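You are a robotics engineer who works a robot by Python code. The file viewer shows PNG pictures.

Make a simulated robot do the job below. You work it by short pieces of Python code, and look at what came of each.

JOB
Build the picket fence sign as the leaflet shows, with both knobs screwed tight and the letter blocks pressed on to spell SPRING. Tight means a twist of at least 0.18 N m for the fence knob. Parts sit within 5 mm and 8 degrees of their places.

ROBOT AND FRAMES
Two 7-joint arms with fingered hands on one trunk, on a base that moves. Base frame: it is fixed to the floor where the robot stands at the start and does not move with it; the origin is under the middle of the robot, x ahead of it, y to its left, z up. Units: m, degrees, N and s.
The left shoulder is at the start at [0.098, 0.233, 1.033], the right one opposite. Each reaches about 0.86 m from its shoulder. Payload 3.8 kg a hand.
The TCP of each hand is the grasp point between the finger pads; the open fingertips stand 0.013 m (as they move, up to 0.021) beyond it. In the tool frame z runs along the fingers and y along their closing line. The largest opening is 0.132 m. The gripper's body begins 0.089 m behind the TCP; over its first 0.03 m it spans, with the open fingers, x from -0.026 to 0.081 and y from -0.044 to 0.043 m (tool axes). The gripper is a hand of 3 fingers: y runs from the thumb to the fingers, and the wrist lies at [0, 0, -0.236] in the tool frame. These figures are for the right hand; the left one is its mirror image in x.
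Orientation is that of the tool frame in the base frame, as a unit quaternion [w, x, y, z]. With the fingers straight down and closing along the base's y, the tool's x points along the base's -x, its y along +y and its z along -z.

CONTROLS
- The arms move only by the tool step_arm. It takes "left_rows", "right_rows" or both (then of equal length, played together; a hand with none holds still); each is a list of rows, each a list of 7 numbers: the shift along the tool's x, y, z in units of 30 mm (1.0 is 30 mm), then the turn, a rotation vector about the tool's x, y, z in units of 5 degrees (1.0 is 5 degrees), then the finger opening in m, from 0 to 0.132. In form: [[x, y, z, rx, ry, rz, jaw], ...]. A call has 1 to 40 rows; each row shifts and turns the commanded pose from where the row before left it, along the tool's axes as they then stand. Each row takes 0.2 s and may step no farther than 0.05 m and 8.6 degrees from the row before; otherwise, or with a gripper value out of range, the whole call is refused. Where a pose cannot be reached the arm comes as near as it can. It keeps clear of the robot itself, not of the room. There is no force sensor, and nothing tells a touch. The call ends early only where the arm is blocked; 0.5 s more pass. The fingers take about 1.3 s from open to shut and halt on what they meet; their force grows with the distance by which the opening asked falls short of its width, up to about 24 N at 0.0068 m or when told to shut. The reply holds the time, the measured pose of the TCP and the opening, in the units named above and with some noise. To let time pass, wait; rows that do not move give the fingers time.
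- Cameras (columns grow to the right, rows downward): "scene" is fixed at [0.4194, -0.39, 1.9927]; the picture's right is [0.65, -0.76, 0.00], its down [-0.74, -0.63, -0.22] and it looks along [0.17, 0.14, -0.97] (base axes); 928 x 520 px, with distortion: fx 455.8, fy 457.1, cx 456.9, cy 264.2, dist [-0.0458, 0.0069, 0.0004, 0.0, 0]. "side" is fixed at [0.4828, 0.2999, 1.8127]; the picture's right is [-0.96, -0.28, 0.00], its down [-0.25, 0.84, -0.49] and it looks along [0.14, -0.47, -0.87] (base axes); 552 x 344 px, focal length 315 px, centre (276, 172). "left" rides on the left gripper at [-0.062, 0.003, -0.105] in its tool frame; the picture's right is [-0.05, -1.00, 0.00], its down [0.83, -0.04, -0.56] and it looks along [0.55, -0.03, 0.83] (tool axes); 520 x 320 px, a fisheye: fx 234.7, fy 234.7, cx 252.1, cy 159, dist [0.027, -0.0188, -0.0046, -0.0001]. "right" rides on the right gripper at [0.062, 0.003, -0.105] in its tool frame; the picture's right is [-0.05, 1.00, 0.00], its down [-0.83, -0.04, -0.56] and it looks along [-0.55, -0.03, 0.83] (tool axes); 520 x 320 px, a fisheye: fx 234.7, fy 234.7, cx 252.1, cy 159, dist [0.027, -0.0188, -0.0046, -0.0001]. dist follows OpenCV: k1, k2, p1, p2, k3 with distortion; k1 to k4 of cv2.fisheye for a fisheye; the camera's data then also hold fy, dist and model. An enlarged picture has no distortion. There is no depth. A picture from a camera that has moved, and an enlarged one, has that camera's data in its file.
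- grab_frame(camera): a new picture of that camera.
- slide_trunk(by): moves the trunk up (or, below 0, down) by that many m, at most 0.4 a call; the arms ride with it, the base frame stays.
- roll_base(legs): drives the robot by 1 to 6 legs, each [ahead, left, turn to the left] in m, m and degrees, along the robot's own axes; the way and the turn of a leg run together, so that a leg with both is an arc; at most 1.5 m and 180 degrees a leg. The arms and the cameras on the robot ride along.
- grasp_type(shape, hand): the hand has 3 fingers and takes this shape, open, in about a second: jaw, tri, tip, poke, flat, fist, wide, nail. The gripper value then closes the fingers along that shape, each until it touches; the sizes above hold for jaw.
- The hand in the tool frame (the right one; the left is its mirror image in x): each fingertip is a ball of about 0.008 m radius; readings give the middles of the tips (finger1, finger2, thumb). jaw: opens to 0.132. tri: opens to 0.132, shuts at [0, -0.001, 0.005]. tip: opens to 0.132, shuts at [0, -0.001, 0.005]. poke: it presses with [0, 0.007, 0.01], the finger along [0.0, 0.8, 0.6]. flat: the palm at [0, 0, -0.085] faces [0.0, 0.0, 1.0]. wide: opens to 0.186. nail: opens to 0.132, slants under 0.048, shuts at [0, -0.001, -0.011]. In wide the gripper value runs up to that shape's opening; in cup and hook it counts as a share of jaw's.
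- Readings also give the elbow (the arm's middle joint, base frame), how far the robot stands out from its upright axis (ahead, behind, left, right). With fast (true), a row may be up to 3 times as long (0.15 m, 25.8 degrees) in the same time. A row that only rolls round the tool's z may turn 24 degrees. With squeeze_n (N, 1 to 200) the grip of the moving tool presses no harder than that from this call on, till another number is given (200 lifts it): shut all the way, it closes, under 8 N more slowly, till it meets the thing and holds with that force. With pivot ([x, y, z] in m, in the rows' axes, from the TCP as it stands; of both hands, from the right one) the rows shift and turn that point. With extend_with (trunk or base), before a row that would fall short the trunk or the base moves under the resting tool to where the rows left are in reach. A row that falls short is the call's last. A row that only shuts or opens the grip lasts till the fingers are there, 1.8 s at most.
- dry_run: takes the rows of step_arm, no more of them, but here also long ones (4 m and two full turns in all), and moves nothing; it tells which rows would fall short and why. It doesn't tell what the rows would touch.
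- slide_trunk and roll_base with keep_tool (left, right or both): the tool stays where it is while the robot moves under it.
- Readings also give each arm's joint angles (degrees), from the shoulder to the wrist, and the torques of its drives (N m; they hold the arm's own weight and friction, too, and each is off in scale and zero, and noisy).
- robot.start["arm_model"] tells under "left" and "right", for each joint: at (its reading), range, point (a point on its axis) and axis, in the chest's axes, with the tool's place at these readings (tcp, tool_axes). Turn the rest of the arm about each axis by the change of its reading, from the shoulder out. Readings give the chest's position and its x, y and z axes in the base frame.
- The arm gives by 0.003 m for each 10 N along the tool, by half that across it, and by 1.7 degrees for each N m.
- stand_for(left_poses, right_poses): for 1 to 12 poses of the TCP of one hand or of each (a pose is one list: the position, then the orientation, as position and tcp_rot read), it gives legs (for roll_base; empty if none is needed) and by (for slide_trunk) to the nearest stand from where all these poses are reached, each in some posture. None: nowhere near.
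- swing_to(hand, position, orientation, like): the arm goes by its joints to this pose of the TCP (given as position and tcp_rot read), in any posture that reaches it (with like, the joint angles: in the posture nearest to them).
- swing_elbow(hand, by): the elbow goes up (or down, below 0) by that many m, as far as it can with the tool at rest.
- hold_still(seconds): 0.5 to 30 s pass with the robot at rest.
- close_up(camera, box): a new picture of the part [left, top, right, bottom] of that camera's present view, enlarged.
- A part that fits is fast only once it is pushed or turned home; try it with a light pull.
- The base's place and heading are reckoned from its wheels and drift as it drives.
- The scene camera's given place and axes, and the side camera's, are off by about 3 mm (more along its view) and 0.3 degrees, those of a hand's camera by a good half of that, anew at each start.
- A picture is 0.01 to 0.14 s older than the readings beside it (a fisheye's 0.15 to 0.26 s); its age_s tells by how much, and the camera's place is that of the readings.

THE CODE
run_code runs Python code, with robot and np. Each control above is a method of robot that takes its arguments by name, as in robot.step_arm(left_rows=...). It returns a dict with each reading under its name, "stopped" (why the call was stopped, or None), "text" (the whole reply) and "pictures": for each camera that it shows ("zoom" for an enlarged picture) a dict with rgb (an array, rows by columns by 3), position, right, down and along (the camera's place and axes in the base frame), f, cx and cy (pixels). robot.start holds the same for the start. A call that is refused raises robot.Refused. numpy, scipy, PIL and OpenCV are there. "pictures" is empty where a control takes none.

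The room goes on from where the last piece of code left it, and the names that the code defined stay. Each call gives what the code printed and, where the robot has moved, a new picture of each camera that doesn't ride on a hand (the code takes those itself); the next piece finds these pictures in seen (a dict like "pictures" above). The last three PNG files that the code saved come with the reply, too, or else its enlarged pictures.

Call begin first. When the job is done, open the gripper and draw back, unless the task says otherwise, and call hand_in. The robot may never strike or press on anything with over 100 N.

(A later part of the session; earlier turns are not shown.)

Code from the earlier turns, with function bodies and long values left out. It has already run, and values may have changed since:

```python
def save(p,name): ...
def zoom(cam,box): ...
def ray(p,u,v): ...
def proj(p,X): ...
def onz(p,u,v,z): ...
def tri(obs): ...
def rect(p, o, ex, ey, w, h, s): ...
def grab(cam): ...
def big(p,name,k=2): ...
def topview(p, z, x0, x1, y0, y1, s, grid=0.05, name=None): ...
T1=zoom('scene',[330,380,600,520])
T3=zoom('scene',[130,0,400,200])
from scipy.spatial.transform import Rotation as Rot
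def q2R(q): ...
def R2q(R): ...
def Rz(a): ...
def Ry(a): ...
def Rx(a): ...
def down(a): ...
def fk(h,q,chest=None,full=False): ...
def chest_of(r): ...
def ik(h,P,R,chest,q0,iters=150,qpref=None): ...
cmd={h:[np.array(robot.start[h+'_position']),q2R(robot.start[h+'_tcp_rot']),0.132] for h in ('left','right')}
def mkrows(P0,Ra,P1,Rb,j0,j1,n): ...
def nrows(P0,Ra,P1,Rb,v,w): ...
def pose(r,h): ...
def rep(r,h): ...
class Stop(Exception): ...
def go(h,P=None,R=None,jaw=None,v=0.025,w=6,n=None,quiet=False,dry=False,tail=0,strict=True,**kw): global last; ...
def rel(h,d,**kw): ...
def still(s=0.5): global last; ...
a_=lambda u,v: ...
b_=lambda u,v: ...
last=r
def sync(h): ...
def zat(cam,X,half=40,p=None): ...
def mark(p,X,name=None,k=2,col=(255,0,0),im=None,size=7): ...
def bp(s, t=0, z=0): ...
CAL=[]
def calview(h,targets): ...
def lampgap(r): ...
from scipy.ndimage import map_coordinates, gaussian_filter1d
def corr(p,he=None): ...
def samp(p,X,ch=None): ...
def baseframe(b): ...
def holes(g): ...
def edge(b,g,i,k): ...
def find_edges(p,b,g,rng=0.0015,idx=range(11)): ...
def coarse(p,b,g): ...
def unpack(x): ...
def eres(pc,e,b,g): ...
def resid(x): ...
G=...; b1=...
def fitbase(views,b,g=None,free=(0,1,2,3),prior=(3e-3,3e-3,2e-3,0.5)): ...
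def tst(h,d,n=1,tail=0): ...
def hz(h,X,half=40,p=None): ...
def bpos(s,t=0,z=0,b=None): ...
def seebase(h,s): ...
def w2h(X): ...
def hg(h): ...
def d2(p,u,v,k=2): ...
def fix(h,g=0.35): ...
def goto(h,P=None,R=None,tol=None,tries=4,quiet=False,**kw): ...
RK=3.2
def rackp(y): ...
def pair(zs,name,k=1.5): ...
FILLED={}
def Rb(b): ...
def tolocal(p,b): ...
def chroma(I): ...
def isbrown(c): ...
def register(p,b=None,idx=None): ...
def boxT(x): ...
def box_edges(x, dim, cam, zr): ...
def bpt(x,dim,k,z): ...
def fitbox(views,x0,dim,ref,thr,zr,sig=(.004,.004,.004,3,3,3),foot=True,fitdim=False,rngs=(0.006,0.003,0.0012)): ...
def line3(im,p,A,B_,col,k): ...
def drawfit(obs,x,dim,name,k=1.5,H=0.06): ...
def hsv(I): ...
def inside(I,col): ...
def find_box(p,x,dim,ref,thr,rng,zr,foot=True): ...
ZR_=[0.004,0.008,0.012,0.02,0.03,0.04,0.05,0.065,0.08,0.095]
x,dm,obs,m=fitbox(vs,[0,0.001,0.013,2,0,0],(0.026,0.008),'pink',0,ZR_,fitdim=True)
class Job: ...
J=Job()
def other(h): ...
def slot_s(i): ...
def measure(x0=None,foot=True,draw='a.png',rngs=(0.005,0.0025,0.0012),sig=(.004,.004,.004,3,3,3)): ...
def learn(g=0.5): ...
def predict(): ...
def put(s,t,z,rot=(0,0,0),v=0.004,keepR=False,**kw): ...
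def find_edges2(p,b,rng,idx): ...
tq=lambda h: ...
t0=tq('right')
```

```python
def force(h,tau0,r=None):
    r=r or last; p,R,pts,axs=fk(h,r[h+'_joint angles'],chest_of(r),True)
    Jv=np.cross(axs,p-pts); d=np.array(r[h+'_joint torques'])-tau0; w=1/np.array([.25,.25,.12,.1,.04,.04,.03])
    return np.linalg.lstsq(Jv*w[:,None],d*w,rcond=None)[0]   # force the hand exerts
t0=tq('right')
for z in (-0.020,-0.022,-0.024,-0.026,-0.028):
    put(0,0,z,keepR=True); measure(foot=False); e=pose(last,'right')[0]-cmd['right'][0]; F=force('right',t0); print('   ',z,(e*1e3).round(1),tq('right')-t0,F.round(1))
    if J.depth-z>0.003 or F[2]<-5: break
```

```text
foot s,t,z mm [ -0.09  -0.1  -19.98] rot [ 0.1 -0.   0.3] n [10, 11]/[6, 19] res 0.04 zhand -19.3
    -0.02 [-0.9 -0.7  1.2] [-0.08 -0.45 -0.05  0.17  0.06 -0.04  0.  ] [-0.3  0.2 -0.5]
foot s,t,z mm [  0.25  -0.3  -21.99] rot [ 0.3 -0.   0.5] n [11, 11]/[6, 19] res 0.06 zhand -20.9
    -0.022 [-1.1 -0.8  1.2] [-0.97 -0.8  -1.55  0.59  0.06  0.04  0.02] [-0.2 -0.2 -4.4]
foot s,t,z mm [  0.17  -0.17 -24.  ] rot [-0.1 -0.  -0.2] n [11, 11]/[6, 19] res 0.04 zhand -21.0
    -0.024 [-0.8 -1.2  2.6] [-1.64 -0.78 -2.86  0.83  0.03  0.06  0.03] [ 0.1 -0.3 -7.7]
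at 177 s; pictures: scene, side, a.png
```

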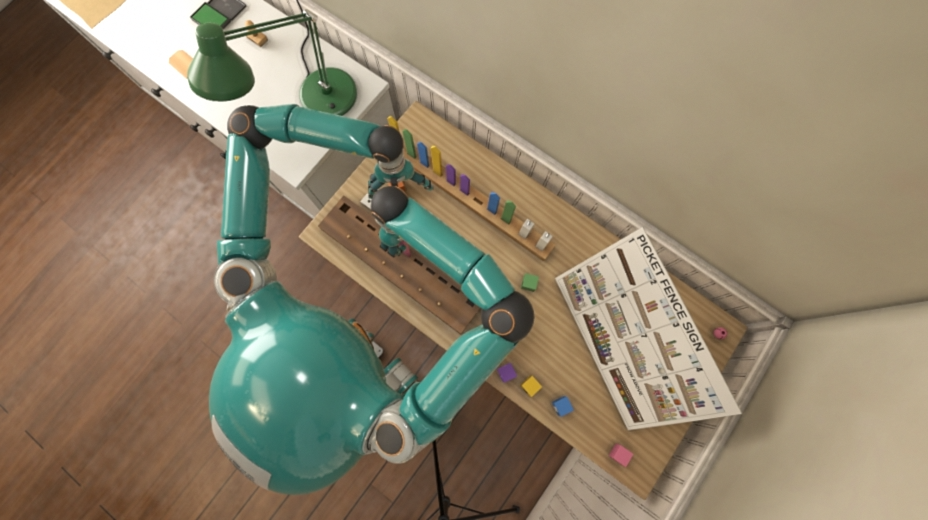

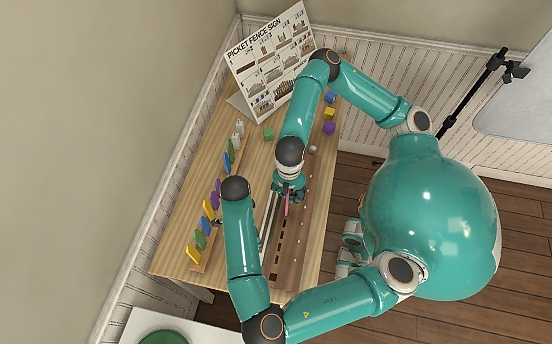

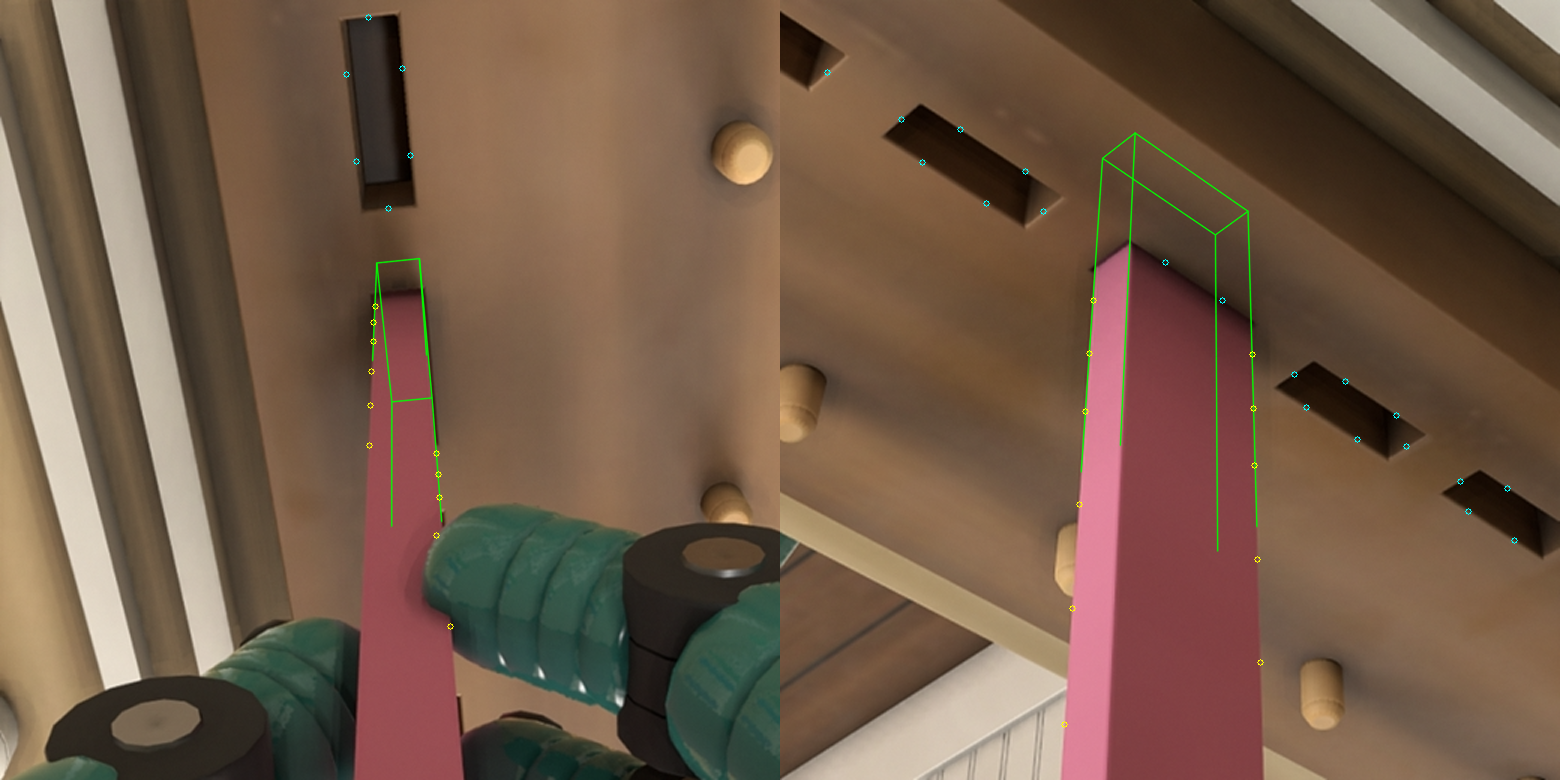

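```python
put(0,0,-0.021,keepR=True)
p=register(corr(CAL[4])); 
for i in (7,8,9,10):
    s,L,W=holes(G)[i]; ds=np.arange(0,0.04,0.0002)
    X=np.array([[[s-L/2,t,-d] for d in ds] for t in (0.001,0.002,0.003)])
    I=samp(p,X).mean(0).mean(-1); g=gaussian_filter1d(I,3,order=1); print(i,ds[10+np.nanargmax(g[10:-5])])
p=register(corr(CAL[49]))
for i in (3,4,5,6):
    s,L,W=holes(G)[i]
    X=np.array([[[s+L/2,t,-d] for d in ds] for t in (-0.001,0,0.001)])
    I=samp(p,X).mean(0).mean(-1); g=gaussian_filter1d(I,3,order=1); print(i,ds[10+np.nanargmax(np.nan_to_num(g[10:-5]))])
```

```text
7 0.0222
8 0.0222
9 0.0224
10 0.0262
3 0.027200000000000002
4 0.031200000000000002
5 0.0218
6 0.021400000000000002
at 178 s; pictures: scene, side
```

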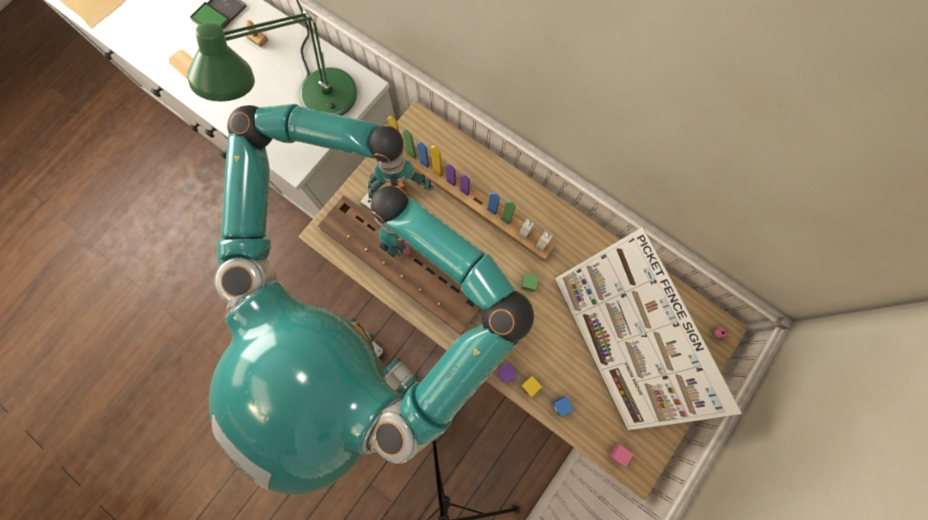

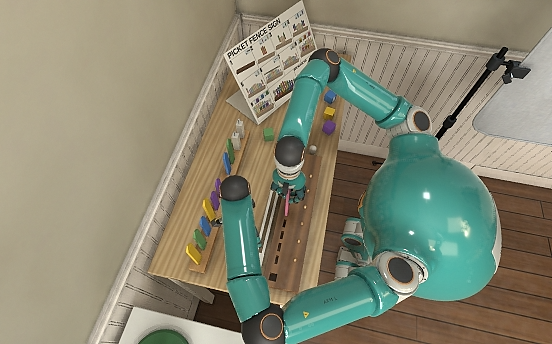

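```python
for z in (-0.025,-0.027,-0.0215):
    put(0,0,z,keepR=True); measure(foot=False); e=pose(last,'right')[0]-cmd['right'][0]; F=force('right',t0); print('   ',z,(e*1e3).round(1),F.round(1))
go('right',jaw=0.014,quiet=True); go('right',jaw=0.035,quiet=True); still(0.5); measure(foot=False)
FILLED[5]=1
rel('right',[0,0,0.075],v=0.015); still(); big(grab('right'),'b.png')
```

```text
foot s,t,z mm [  0.25  -0.19 -24.99] rot [ 0.  -0.4  0. ] n [11, 11]/[6, 19] res 0.03 zhand -20.7
    -0.025 [-1.3  0.4  4.1] [  0.2  -0.7 -11.2]
foot s,t,z mm [  0.25  -0.14 -26.98] rot [-0.2 -0.6 -0.6] n [11, 12]/[7, 19] res 0.02 zhand -20.9
    -0.027 [-0.9  0.5  5.7] [  0.5  -0.7 -14.4]
foot s,t,z mm [  0.22  -0.32 -21.5 ] rot [ 0.  -0.5  0.2] n [11, 11]/[6, 19] res 0.04 zhand -20.1
    -0.0215 [-1.3  0.7  0.9] [-0.  -0.  -3.9]
foot s,t,z mm [  0.07  -0.12 -21.5 ] rot [-0.  -0.4  0.1] n [12, 11]/[6, 19] res 0.02 zhand -22.2
right t=185.1 [ 0.5616 -0.0953  1.0284] err mm [ 0.7 -1.5  1.5] deg [ 0.2  -0.04  0.43] w 0.0351 q [153.0, 39.5, -79.5, 91.8, -54.4, 94.5, 85.6] el [ 0.53 -0.39  1.22]
at 186 s; pictures: scene, side, a.png, b.png
```

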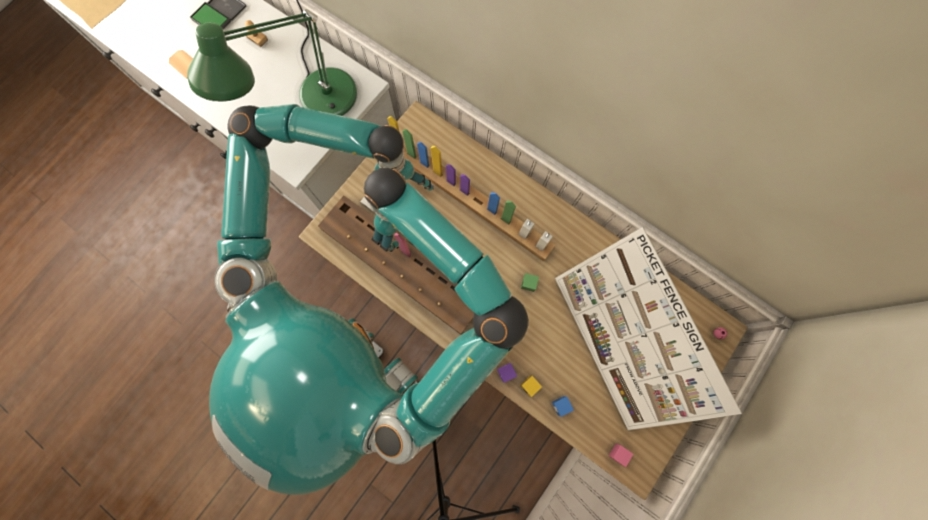

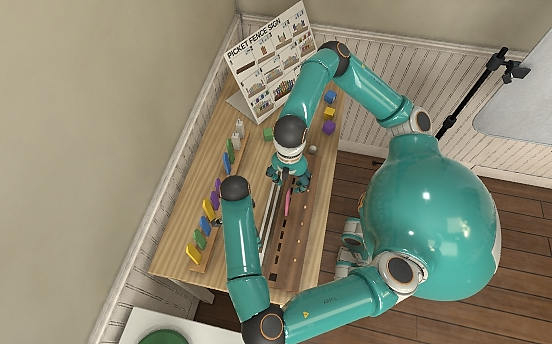

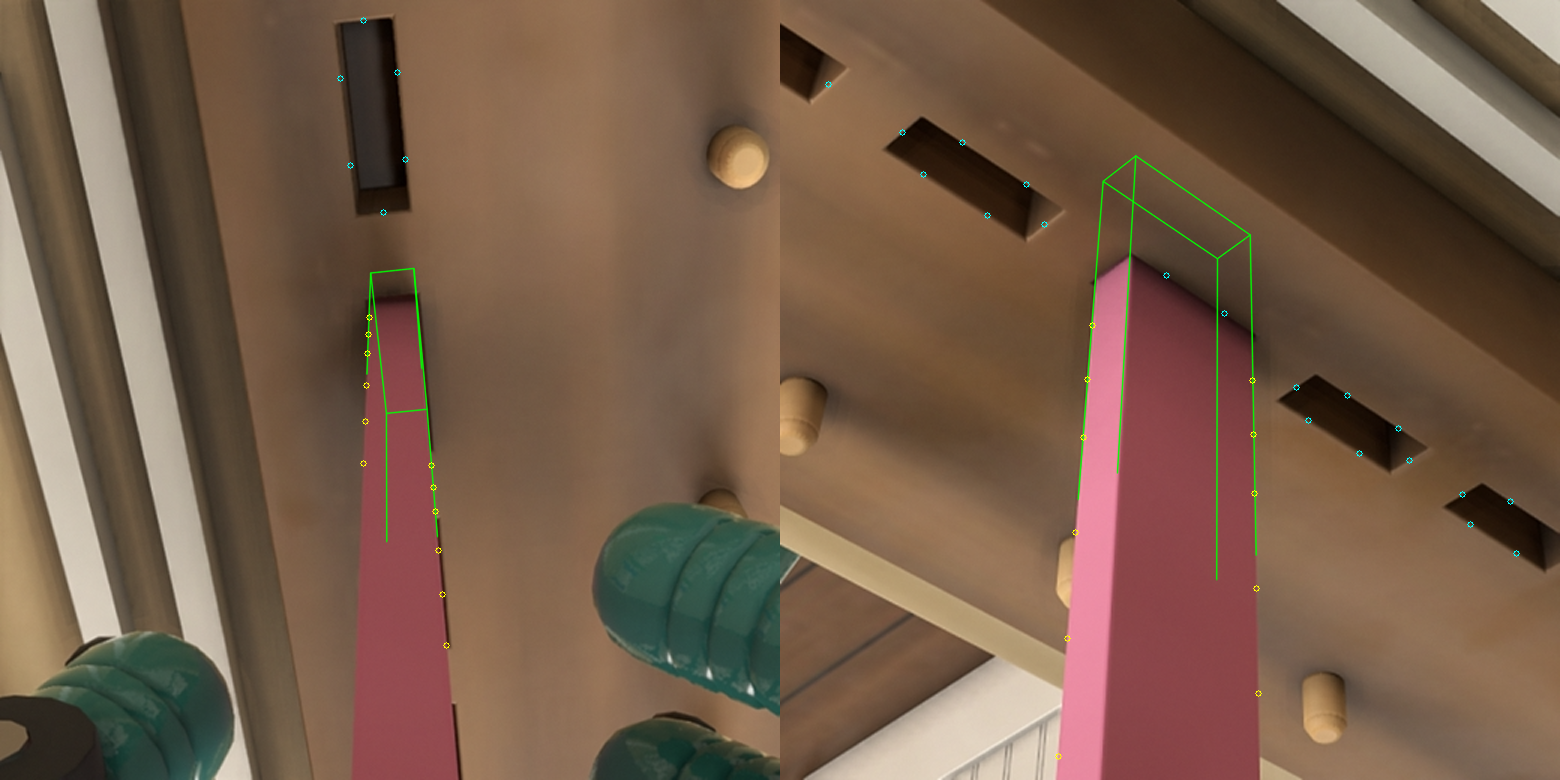

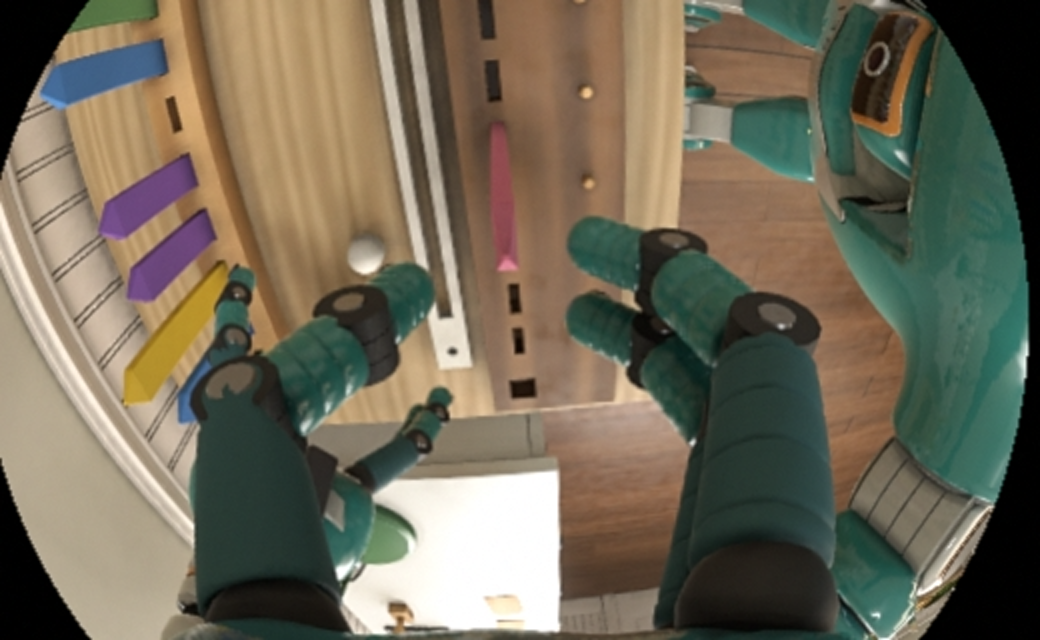

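```python
print(T3['f'],T1['f'])
fix('right')
goto('right',[0.665,-0.25,1.03],down(120),jaw=0.1)
goto('right',[0.675,-0.25,0.91],down(138),jaw=0.132)
goto('left',[0.665,0.0,1.0],down(10),jaw=0.035)
r=robot.swing_elbow(hand='left',by=0.06); last=r; print(r['left_elbow'],r['stopped'],lampgap(r)); still(); fix('left')
goto('left',[0.69,-0.003,1.015],down(-45))
goto('left',[0.72,-0.003,1.015],down(RK-90))
```

```text
1127.9 1539.6
right t=188 [ 0.665  -0.2512  1.029 ] err [ 0.  -1.2 -1. ] rot [ 0.2  0.  -0.1] w 0.0987 q [142.  58. -77.  90. -64. 104.  37.] lamp 0.022
right t=190 [ 0.6762 -0.2469  0.9112] err [1.2 3.1 1.2] rot [-0.  -0.1  0.3] w 0.1319 q [131.  59. -79.  99. -73.  92.  21.] lamp 0.022
left t=192 [ 0.6654 -0.0014  1.0008] err [ 0.4 -1.4  0.8] rot [-0.2  0.1 -0. ] w 0.0357 q [136.  66. -73.  97. -67. 104. -15.] lamp 0.05
[0.4872, 0.2403, 1.2135] None 0.091
left t=197 [ 0.6913 -0.0043  1.0134] err [ 1.3 -1.3 -1.6] rot [-0.  -0.1 -0. ] w 0.0354 q [149.  64. -92.  89. -61.  97. -79.] lamp 0.089
left t=199 [ 0.7201 -0.0011  1.013 ] err [ 0.1  1.9 -2. ] rot [ 0.  -0.2  0.1] w 0.0354 q [ 144.   61.  -87.   82.  -65.  100. -124.] lamp 0.089
at 199 s; pictures: scene, side
```

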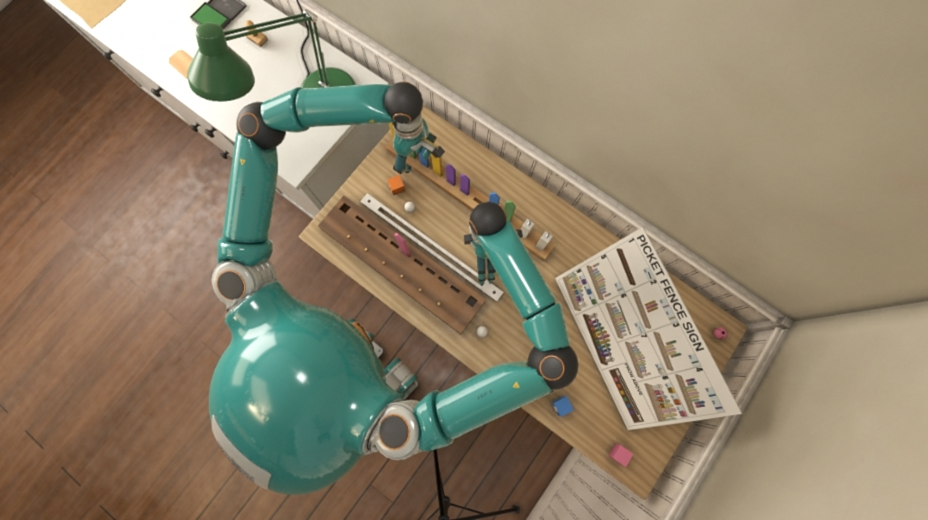

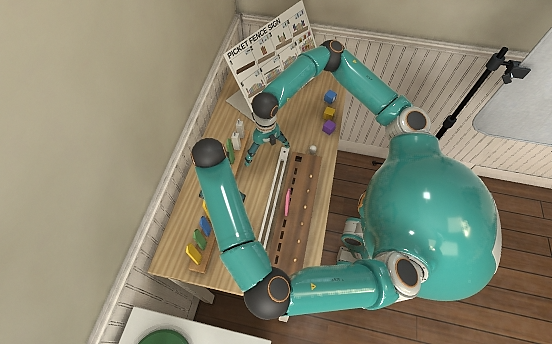

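```python
RY={k:-0.1417+0.0463*(6-i) for i,k in enumerate(('y1','g1','b1','y2','p1','p2','k','b2','g2'))}
TIP=dict(y=0.980,g=0.965,b=0.950,p=0.935,k=0.995); COL=dict(y='yellow',g='green',b='blue',p='purple',k='pink')
def approach(h,k,a):
    y=RY[k]; zt=TIP[k[0]]
    goto(h,[*rackp(y),zt+0.03],down(RK+a),quiet=True,v=0.02)
    goto(h,[*rackp(y),zt-0.045],tol=0.0016,v=0.015)
    z=hz(h,cmd[h][0],50); return z
z=approach('left','y2',-90); pair([z],'a.png')
```

```text
left t=205 [ 0.7902 -0.0018  0.9338] err [-0.2  1.  -1.2] rot [ 0.  -0.1  0.1] w 0.0355 q [ 137.   54.  -90.   68.  -70.   94. -133.] lamp 0.102
at 205 s; pictures: scene, side, a.png
```

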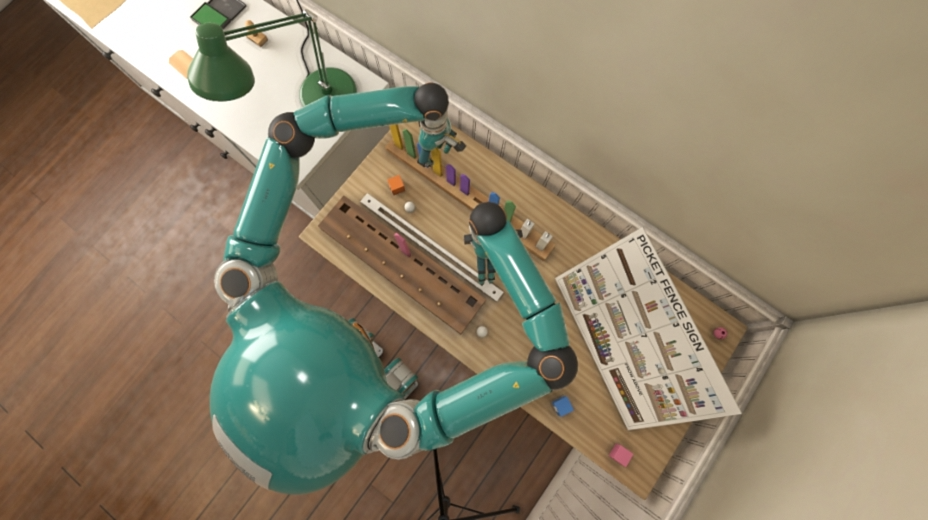

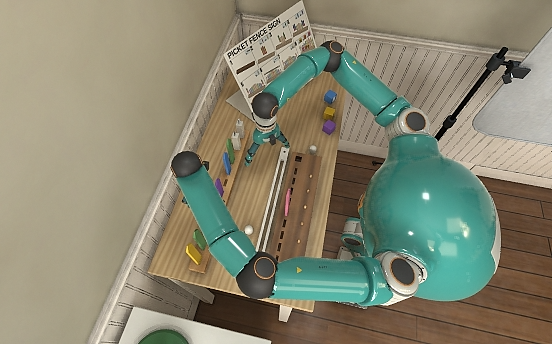

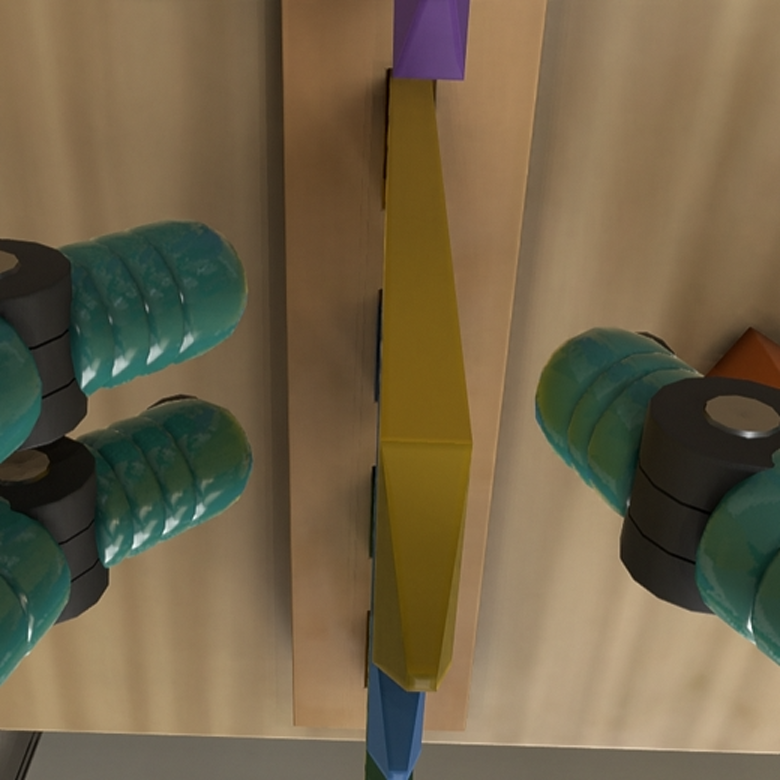

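```python
def toolview(p,h):
    P,R=pose(last,h); return dict(p,position=R.T@(p['position']-P),right=R.T@p['right'],down=R.T@p['down'],along=R.T@p['along'])
zt_=toolview(z,'left'); print(zt_['position'])
for u,v in ((247,285),(252,460),(536,398)): print(onz(zt_,(u+.5)/1.5-.5,(v+.5)/1.5-.5,0.005))
def inhand_y(h,col,xs=0.013):
    # side face of the held or framed part, at finger level, in the tool frame
    p=toolview(hz(h,cmd[h][0],50),h); sg=-1 if h=='left' else 1
    ys=np.arange(-0.018,0.018,0.0001); X=np.array([[[sg*xs,y,zz] for y in ys] for zz in (-0.004,0,0.004)])
    m=inside(np.nan_to_num(samp(p,X).mean(0)),col); k=np.nonzero(m)[0]
    return ys[k[0]],ys[k[-1]]
print(inhand_y('left','yellow'))
```

```text
[-0.0612  0.0028 -0.1093]
[-0.0117  0.0171  0.005 ]
[0.0124 0.0174 0.005 ]
[ 0.002  -0.0181  0.005 ]
(np.float64(-0.006800000000000066), np.float64(0.0012999999999998846))
at 205 s; pictures: 506_zoom.png
```

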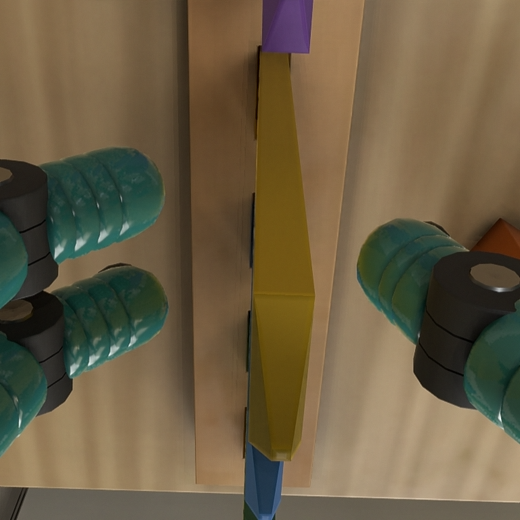

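```python
def centre(h,col):
    for i in range(3):
        a,b=inhand_y(h,col); e=(a+b)/2+0.0005; print('  y',round(a,4),round(b,4))
        if not 0.006<b-a<0.011: raise Stop('odd width')
        if abs(e)<0.0011: break
        goto(h,cmd[h][0]+cmd[h][1][:,1]*e*0.8,quiet=True)
def grip_lift(h,sq=15,pre=0.014):
    go(h,jaw=pre,quiet=True); go(h,jaw=0.0,squeeze_n=sq,quiet=True); still(0.5); t0=tq(h); w0=last[h+'_gripper_width']
    rel(h,[0,0,0.012],v=0.004,quiet=True); still(); F=force(h,t0); 
    if F[2]>4: print(F); raise Stop('heavy lift')
    rel(h,[0,0,0.028],v=0.007,quiet=True); still(); print('gripped',w0,last[h+'_gripper_width'],F.round(1),last[h+'_fingertips'])
def newjob(h,i,col,L,dim=(0.026,0.0079),zr=None):
    J.h=h;J.i=i;J.col=col;J.dim=dim;J.half=(40,30);J.inh=None
    J.zr=[z for z in (zr or ZR_) if z<L-0.03]
    Rc=cmd[h][1]; J.off=np.array([0,-0.003,L]); J.Ro=down(b1[3]+(90 if Rc[1,0]<0 else -90)).T@Rb(b1)
centre('left','yellow'); Lg=cmd['left'][0][2]-0.808; grip_lift('left')
newjob('left',6,'yellow',Lg)
goto('left',[0.70,-0.01,Lg+0.87],v=0.015)
goto('left',[0.61,-0.10,Lg+0.87],v=0.02)
goto('left',[*bpos(0.045,0.03)[:2],Lg+0.865],down(b1[3]-90),v=0.02)
put(0.003,0,0.02,v=0.008); measure(rngs=(0.008,0.004,0.0012));
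```

```text
y -0.0068 0.0013
  y -0.0037 0.0046
gripped 0.0038 0.0039 [ 0.1  0.1 -0.2] [[-0.0118, 0.0093, 0.0052], [0.012, 0.0087, 0.0044], [-0.0005, -0.01, 0.0041]]
left t=214 [ 0.6988 -0.0107  0.9993] err [-1.2 -0.7  2.1] rot [ 0. -0. -0.] w 0.0039 q [ 143.   63.  -86.   89.  -65.   98. -119.] lamp 0.08
left t=216 [ 0.6099 -0.0993  0.9969] err [-0.1  0.7 -0.3] rot [ 0. -0. -0.] w 0.0039 q [148.  56. -84. 103. -59.  93. -98.] lamp 0.122
left t=218 [ 0.5944 -0.1338  0.9922] err [ 0.4 -0.3  0. ] rot [ 0.  -0.2 -0.1] w 0.0041 q [150.  51. -84. 102. -58.  91. -94.] lamp 0.149
foot s,t,z mm [ 2.51 -4.87 20.53] rot [-3.4  0.6 -0.1] n [22, 20]/[9, 21] res 0.05
at 219 s; pictures: scene, side, a.png
```

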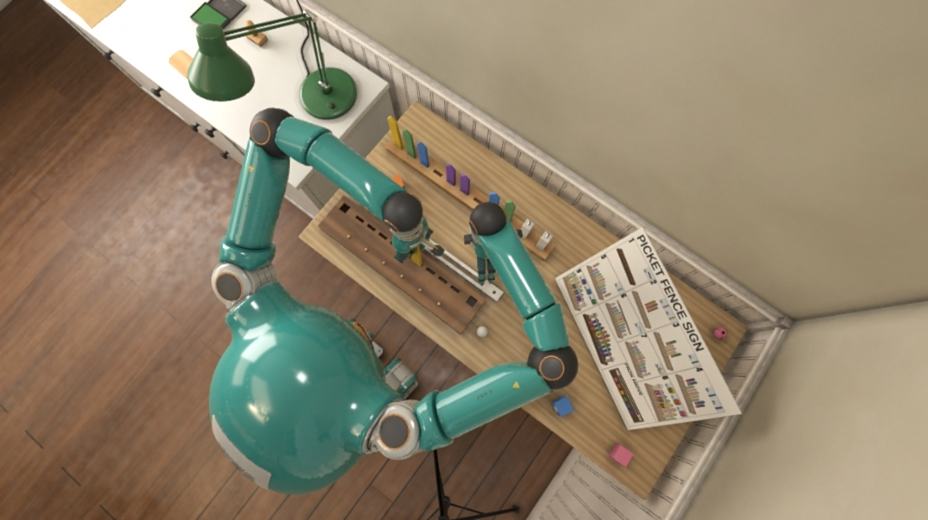

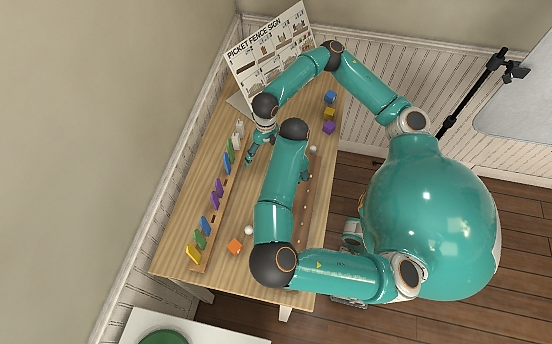

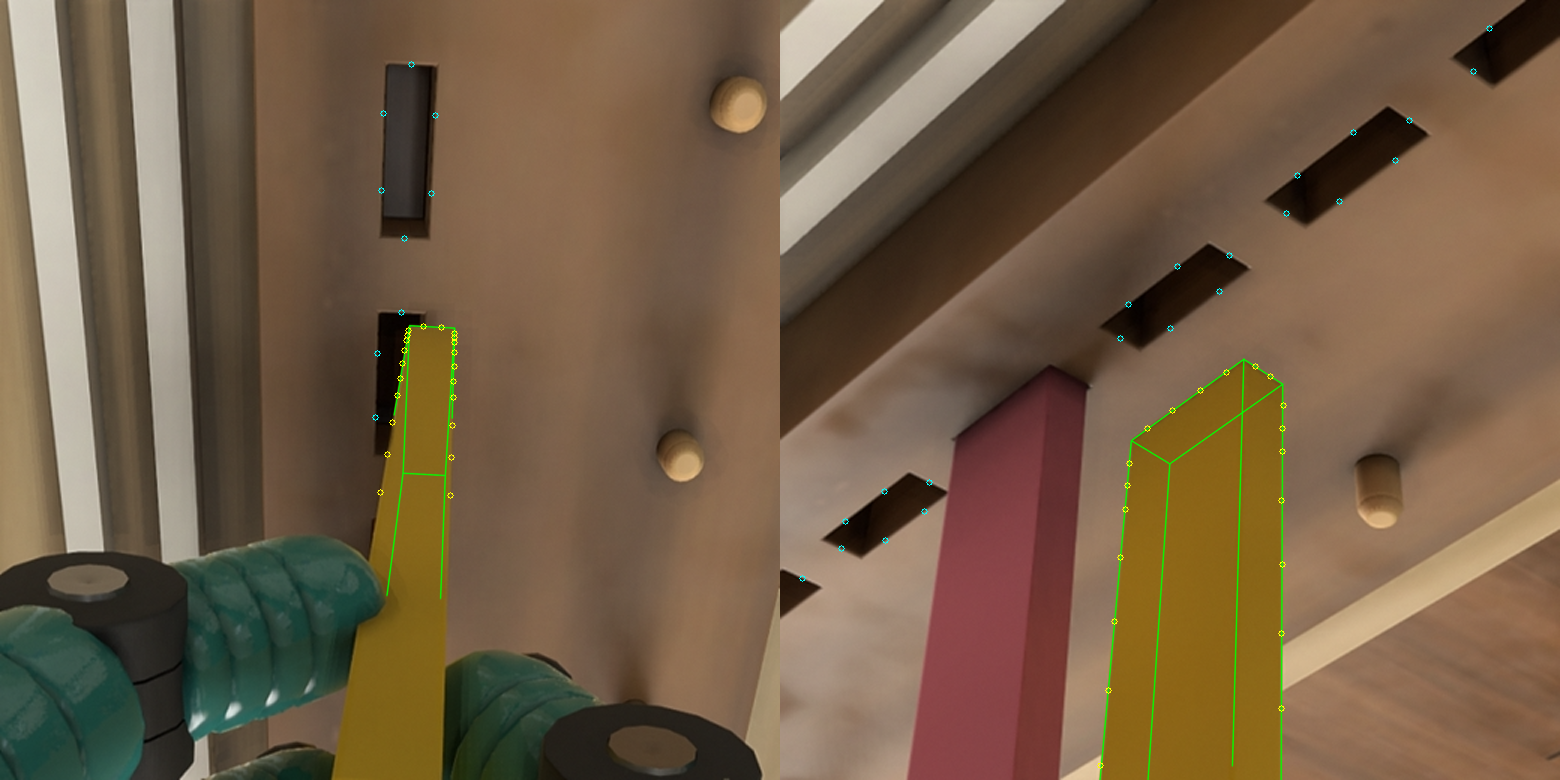

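```python
def align():
    learn(1); put(0,0,0.009); measure(); learn(0.7); put(0,0,0.0035); measure(); learn(0.5)
def insert(depth=0.022,tries=14,press=0.004):
    h=J.h
    for k in range(tries):
        still(0.5); t0=tq(h); put(0,0,-0.0035,keepR=True); F=force(h,t0); measure(foot=False); print('  try',k,'F',F.round(1))
        if F[2]>-2.0:
            put(0,0,-0.007,keepR=True); F=force(h,t0); print('  deeper F',F.round(1))
            if F[2]>-4: break
        put(0,0,0.0035,keepR=True); measure(); learn(0.35)
        if np.abs(J.x[3:]).max()>0.7: put(0,0,0.0035); measure(); learn(0.35)
    else: raise Stop('not in')
    for z in np.arange(-0.011,-depth+0.002,-0.004):
        put(0,0,z,keepR=True); F=force(h,t0); print('  z %.0f'%(z*1e3),F.round(1),end='')
        if F[2]<-8 or np.abs(F[:2]).max()>6: raise Stop('jam')
    for z in (-depth,-depth-press):
        put(0,0,z,keepR=True); F=force(h,t0); print('  z %.0f'%(z*1e3),F.round(1),end='')
        if F[2]<-9: break
    print(); measure(foot=False); put(0,0,-depth+0.0005,keepR=True)
def release(up=0.075,pre=0.014,op=0.035):
    h=J.h; go(h,jaw=pre,quiet=True); go(h,jaw=op,quiet=True); still(0.5); measure(foot=False); FILLED[J.i]=1
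    rel(h,[0,0,up],v=0.015,quiet=True); still(); fix(h)
align(); insert()
```

```text
foot s,t,z mm [-0.52  1.03  8.12] rot [0.1 0.  0.4] n [22, 21]/[9, 19] res 0.07 zhand 7.8
foot s,t,z mm [-0.34  0.89  3.52] rot [ 0.2 -0.  -0. ] n [22, 22]/[9, 18] res 0.06 zhand 4.4
foot s,t,z mm [-0.25  0.14 -3.5 ] rot [-0.2 -0.3  0.3] n [18, 16]/[8, 16] res 0.06 zhand -1.2
  try 0 F [ 0.1  0.1 -0.1]
  deeper F [ 0.1 -0.  -0.5]
  z -11 [-0.   0.1 -0.6]  z -15 [ 0.   0.2 -0.1]  z -19 [-0.   0.3 -0.5]  z -22 [ 0.   0.3 -2.8]  z -26 [ -0.3   0.9 -11.8]
foot s,t,z mm [  0.04  -0.02 -26.  ] rot [ 0.4 -0.   0.2] n [12, 12]/[6, 18] res 0.07 zhand -20.8
at 231 s; pictures: scene, side, a.png
```

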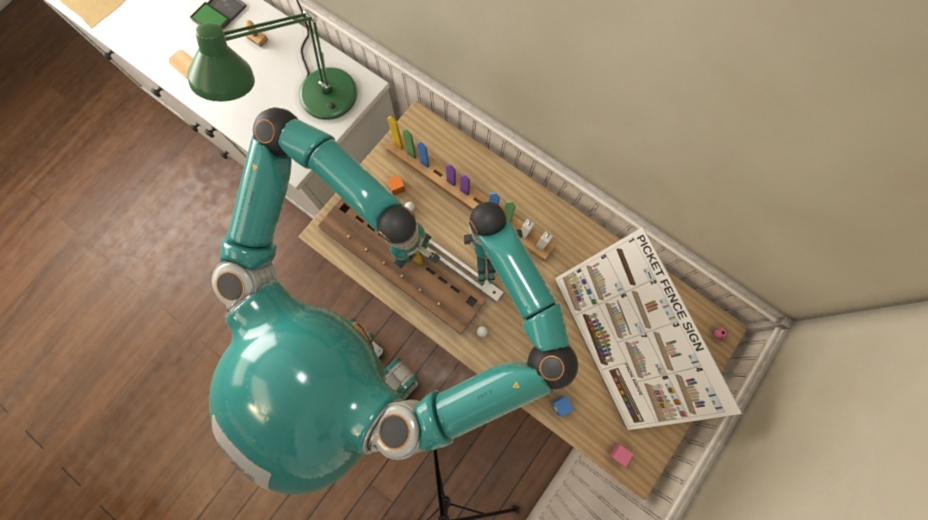

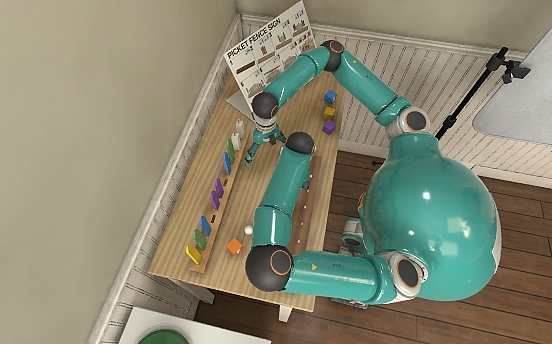

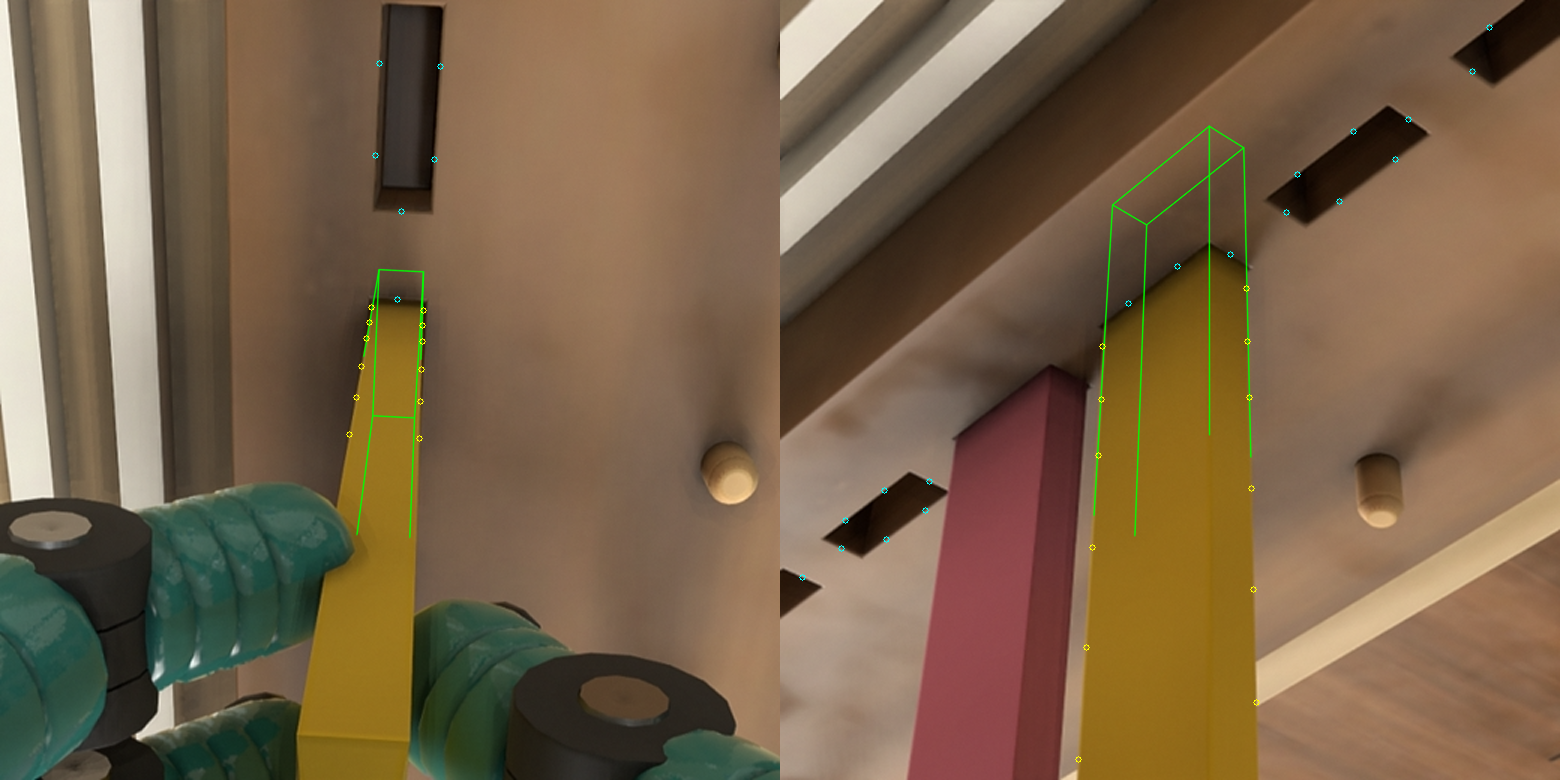

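```python
release(up=0.09)
goto('left',[0.66,-0.08,1.03],down(0))
goto('left',[0.72,-0.02,1.02],down(RK+90))
goto('left',[0.76,0.04,1.015])
goto('left',[0.775,0.09,1.012])
```

```text
foot s,t,z mm [  0.31   0.24 -21.5 ] rot [-0.4  0.5  0. ] n [12, 11]/[7, 16] res 0.04 zhand -21.6
left t=240 [ 0.6623 -0.0801  1.0305] err [ 2.3 -0.1  0.5] rot [0.2 0.2 0.1] w 0.035 q [156.  55. -96.  89. -54.  94. -26.] lamp 0.147
left t=244 [ 0.7182 -0.0193  1.0208] err [-1.8  0.7  0.8] rot [ 0.2 -0.1 -0.1] w 0.035 q [ 156.   58. -104.   80.  -55.   93.   53.] lamp 0.131
left t=246 [0.7602 0.0379 1.0139] err [ 0.2 -2.1 -1.1] rot [ 0.1  0.  -0.1] w 0.035 q [ 152.   59. -105.   70.  -58.   96.   42.] lamp 0.112
left t=247 [0.777  0.0908 1.0134] err [2.  0.8 1.4] rot [ 0.   0.  -0.1] w 0.035 q [ 151.   62. -107.   66.  -60.   96.   34.] lamp 0.096
at 247 s; pictures: scene, side, a.png
```

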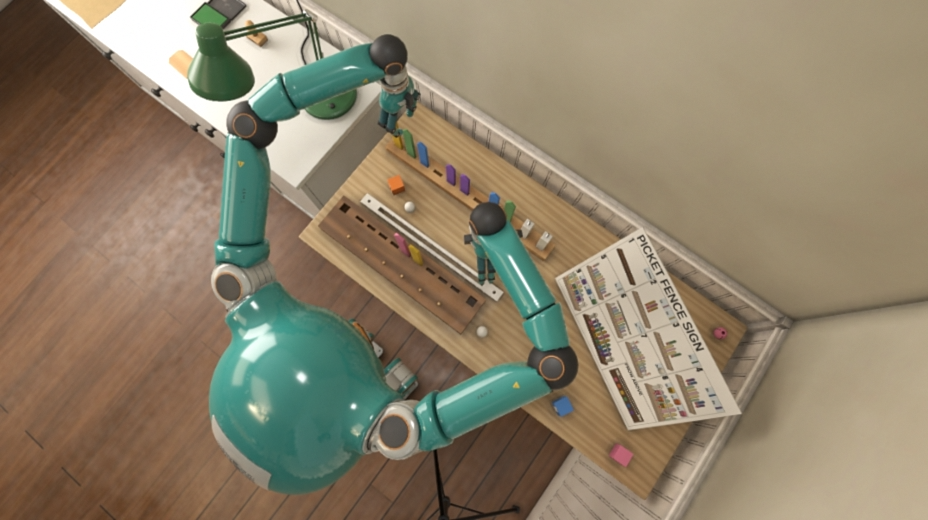

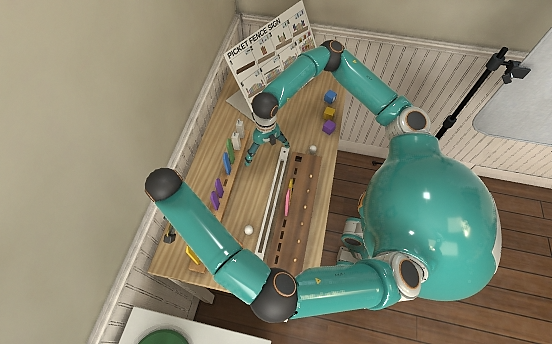

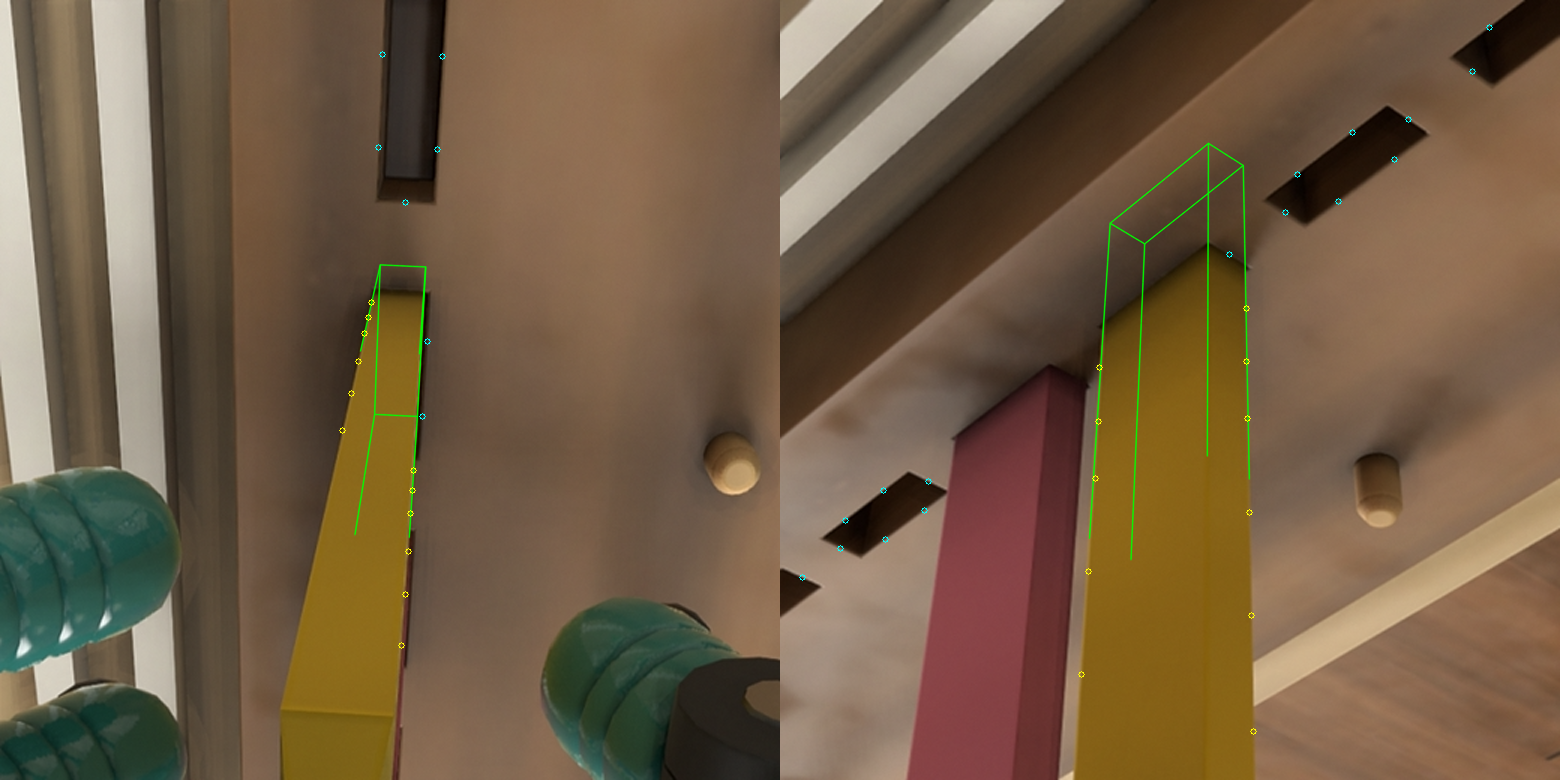

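```python
goto('right',[0.675,-0.17,0.91],down(140))
z=approach('left','y1',90); centre('left','yellow'); zz=hz('left',cmd['left'][0],50); pair([z,zz],'b.png')
Lg=cmd['left'][0][2]-0.808; grip_lift('left')
newjob('left',4,'yellow',Lg)
goto('left',[0.75,0.10,Lg+0.87],v=0.015)
goto('left',[0.70,0.03,Lg+0.87],v=0.015)
goto('left',[0.64,-0.02,Lg+0.87],v=0.02)
goto('left',[*bpos(-0.045,0.03)[:2],Lg+0.865],down(b1[3]+90),v=0.02)
J.off[1]=-0.006
put(-0.003,0,0.02,v=0.008); measure(rngs=(0.008,0.004,0.0012));
```

```text
right t=249 [ 0.6756 -0.1694  0.9086] err [ 0.6  0.6 -1.4] rot [ 0.2 -0.3  0. ] w 0.1319 q [133.  46. -79.  92. -74.  92.  25.] lamp 0.097
left t=252 [0.7823 0.1358 0.9352] err [-0.4 -0.3  0.2] rot [ 0.1  0.  -0.1] w 0.035 q [ 144.   68. -110.   72.  -63.   88.   31.] lamp 0.055
  y -0.0016 0.007
  y -0.0034 0.0048
  y -0.0041 0.0044
gripped 0.0044 0.0043 [-0.2  0.  -0.6] [[-0.0128, 0.0097, 0.0053], [0.012, 0.0103, 0.005], [0.0005, -0.0099, 0.0041]]
left t=262 [0.7486 0.1006 0.9965] err [-1.4  0.6 -0.3] rot [ 0.  0. -0.] w 0.0043 q [ 151.   69. -106.   77.  -61.   94.   38.] lamp 0.075
left t=264 [0.6996 0.0306 0.9991] err [-0.4  0.6  2.3] rot [ 0.  0. -0.] w 0.0043 q [ 154.   68. -103.   90.  -59.   92.   53.] lamp 0.086
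left t=266 [ 0.6398 -0.0197  0.994 ] err [-0.2  0.3 -2.8] rot [-0.2  0.3 -0. ] w 0.0043 q [153.  67. -96. 103. -58.  91.  68.] lamp 0.09
left t=267 [ 0.5895 -0.0447  0.9926] err [ 0.6 -1.   0.8] rot [ 0.1  0.2 -0.2] w 0.0043 q [154.  67. -92. 112. -56.  90.  78.] lamp 0.094
foot s,t,z mm [-0.5  -2.12 20.02] rot [ 1.4 -0.8 -0.6] n [22, 19]/[8, 19] res 0.06
at 269 s; pictures: scene, side, b.png, a.png
```

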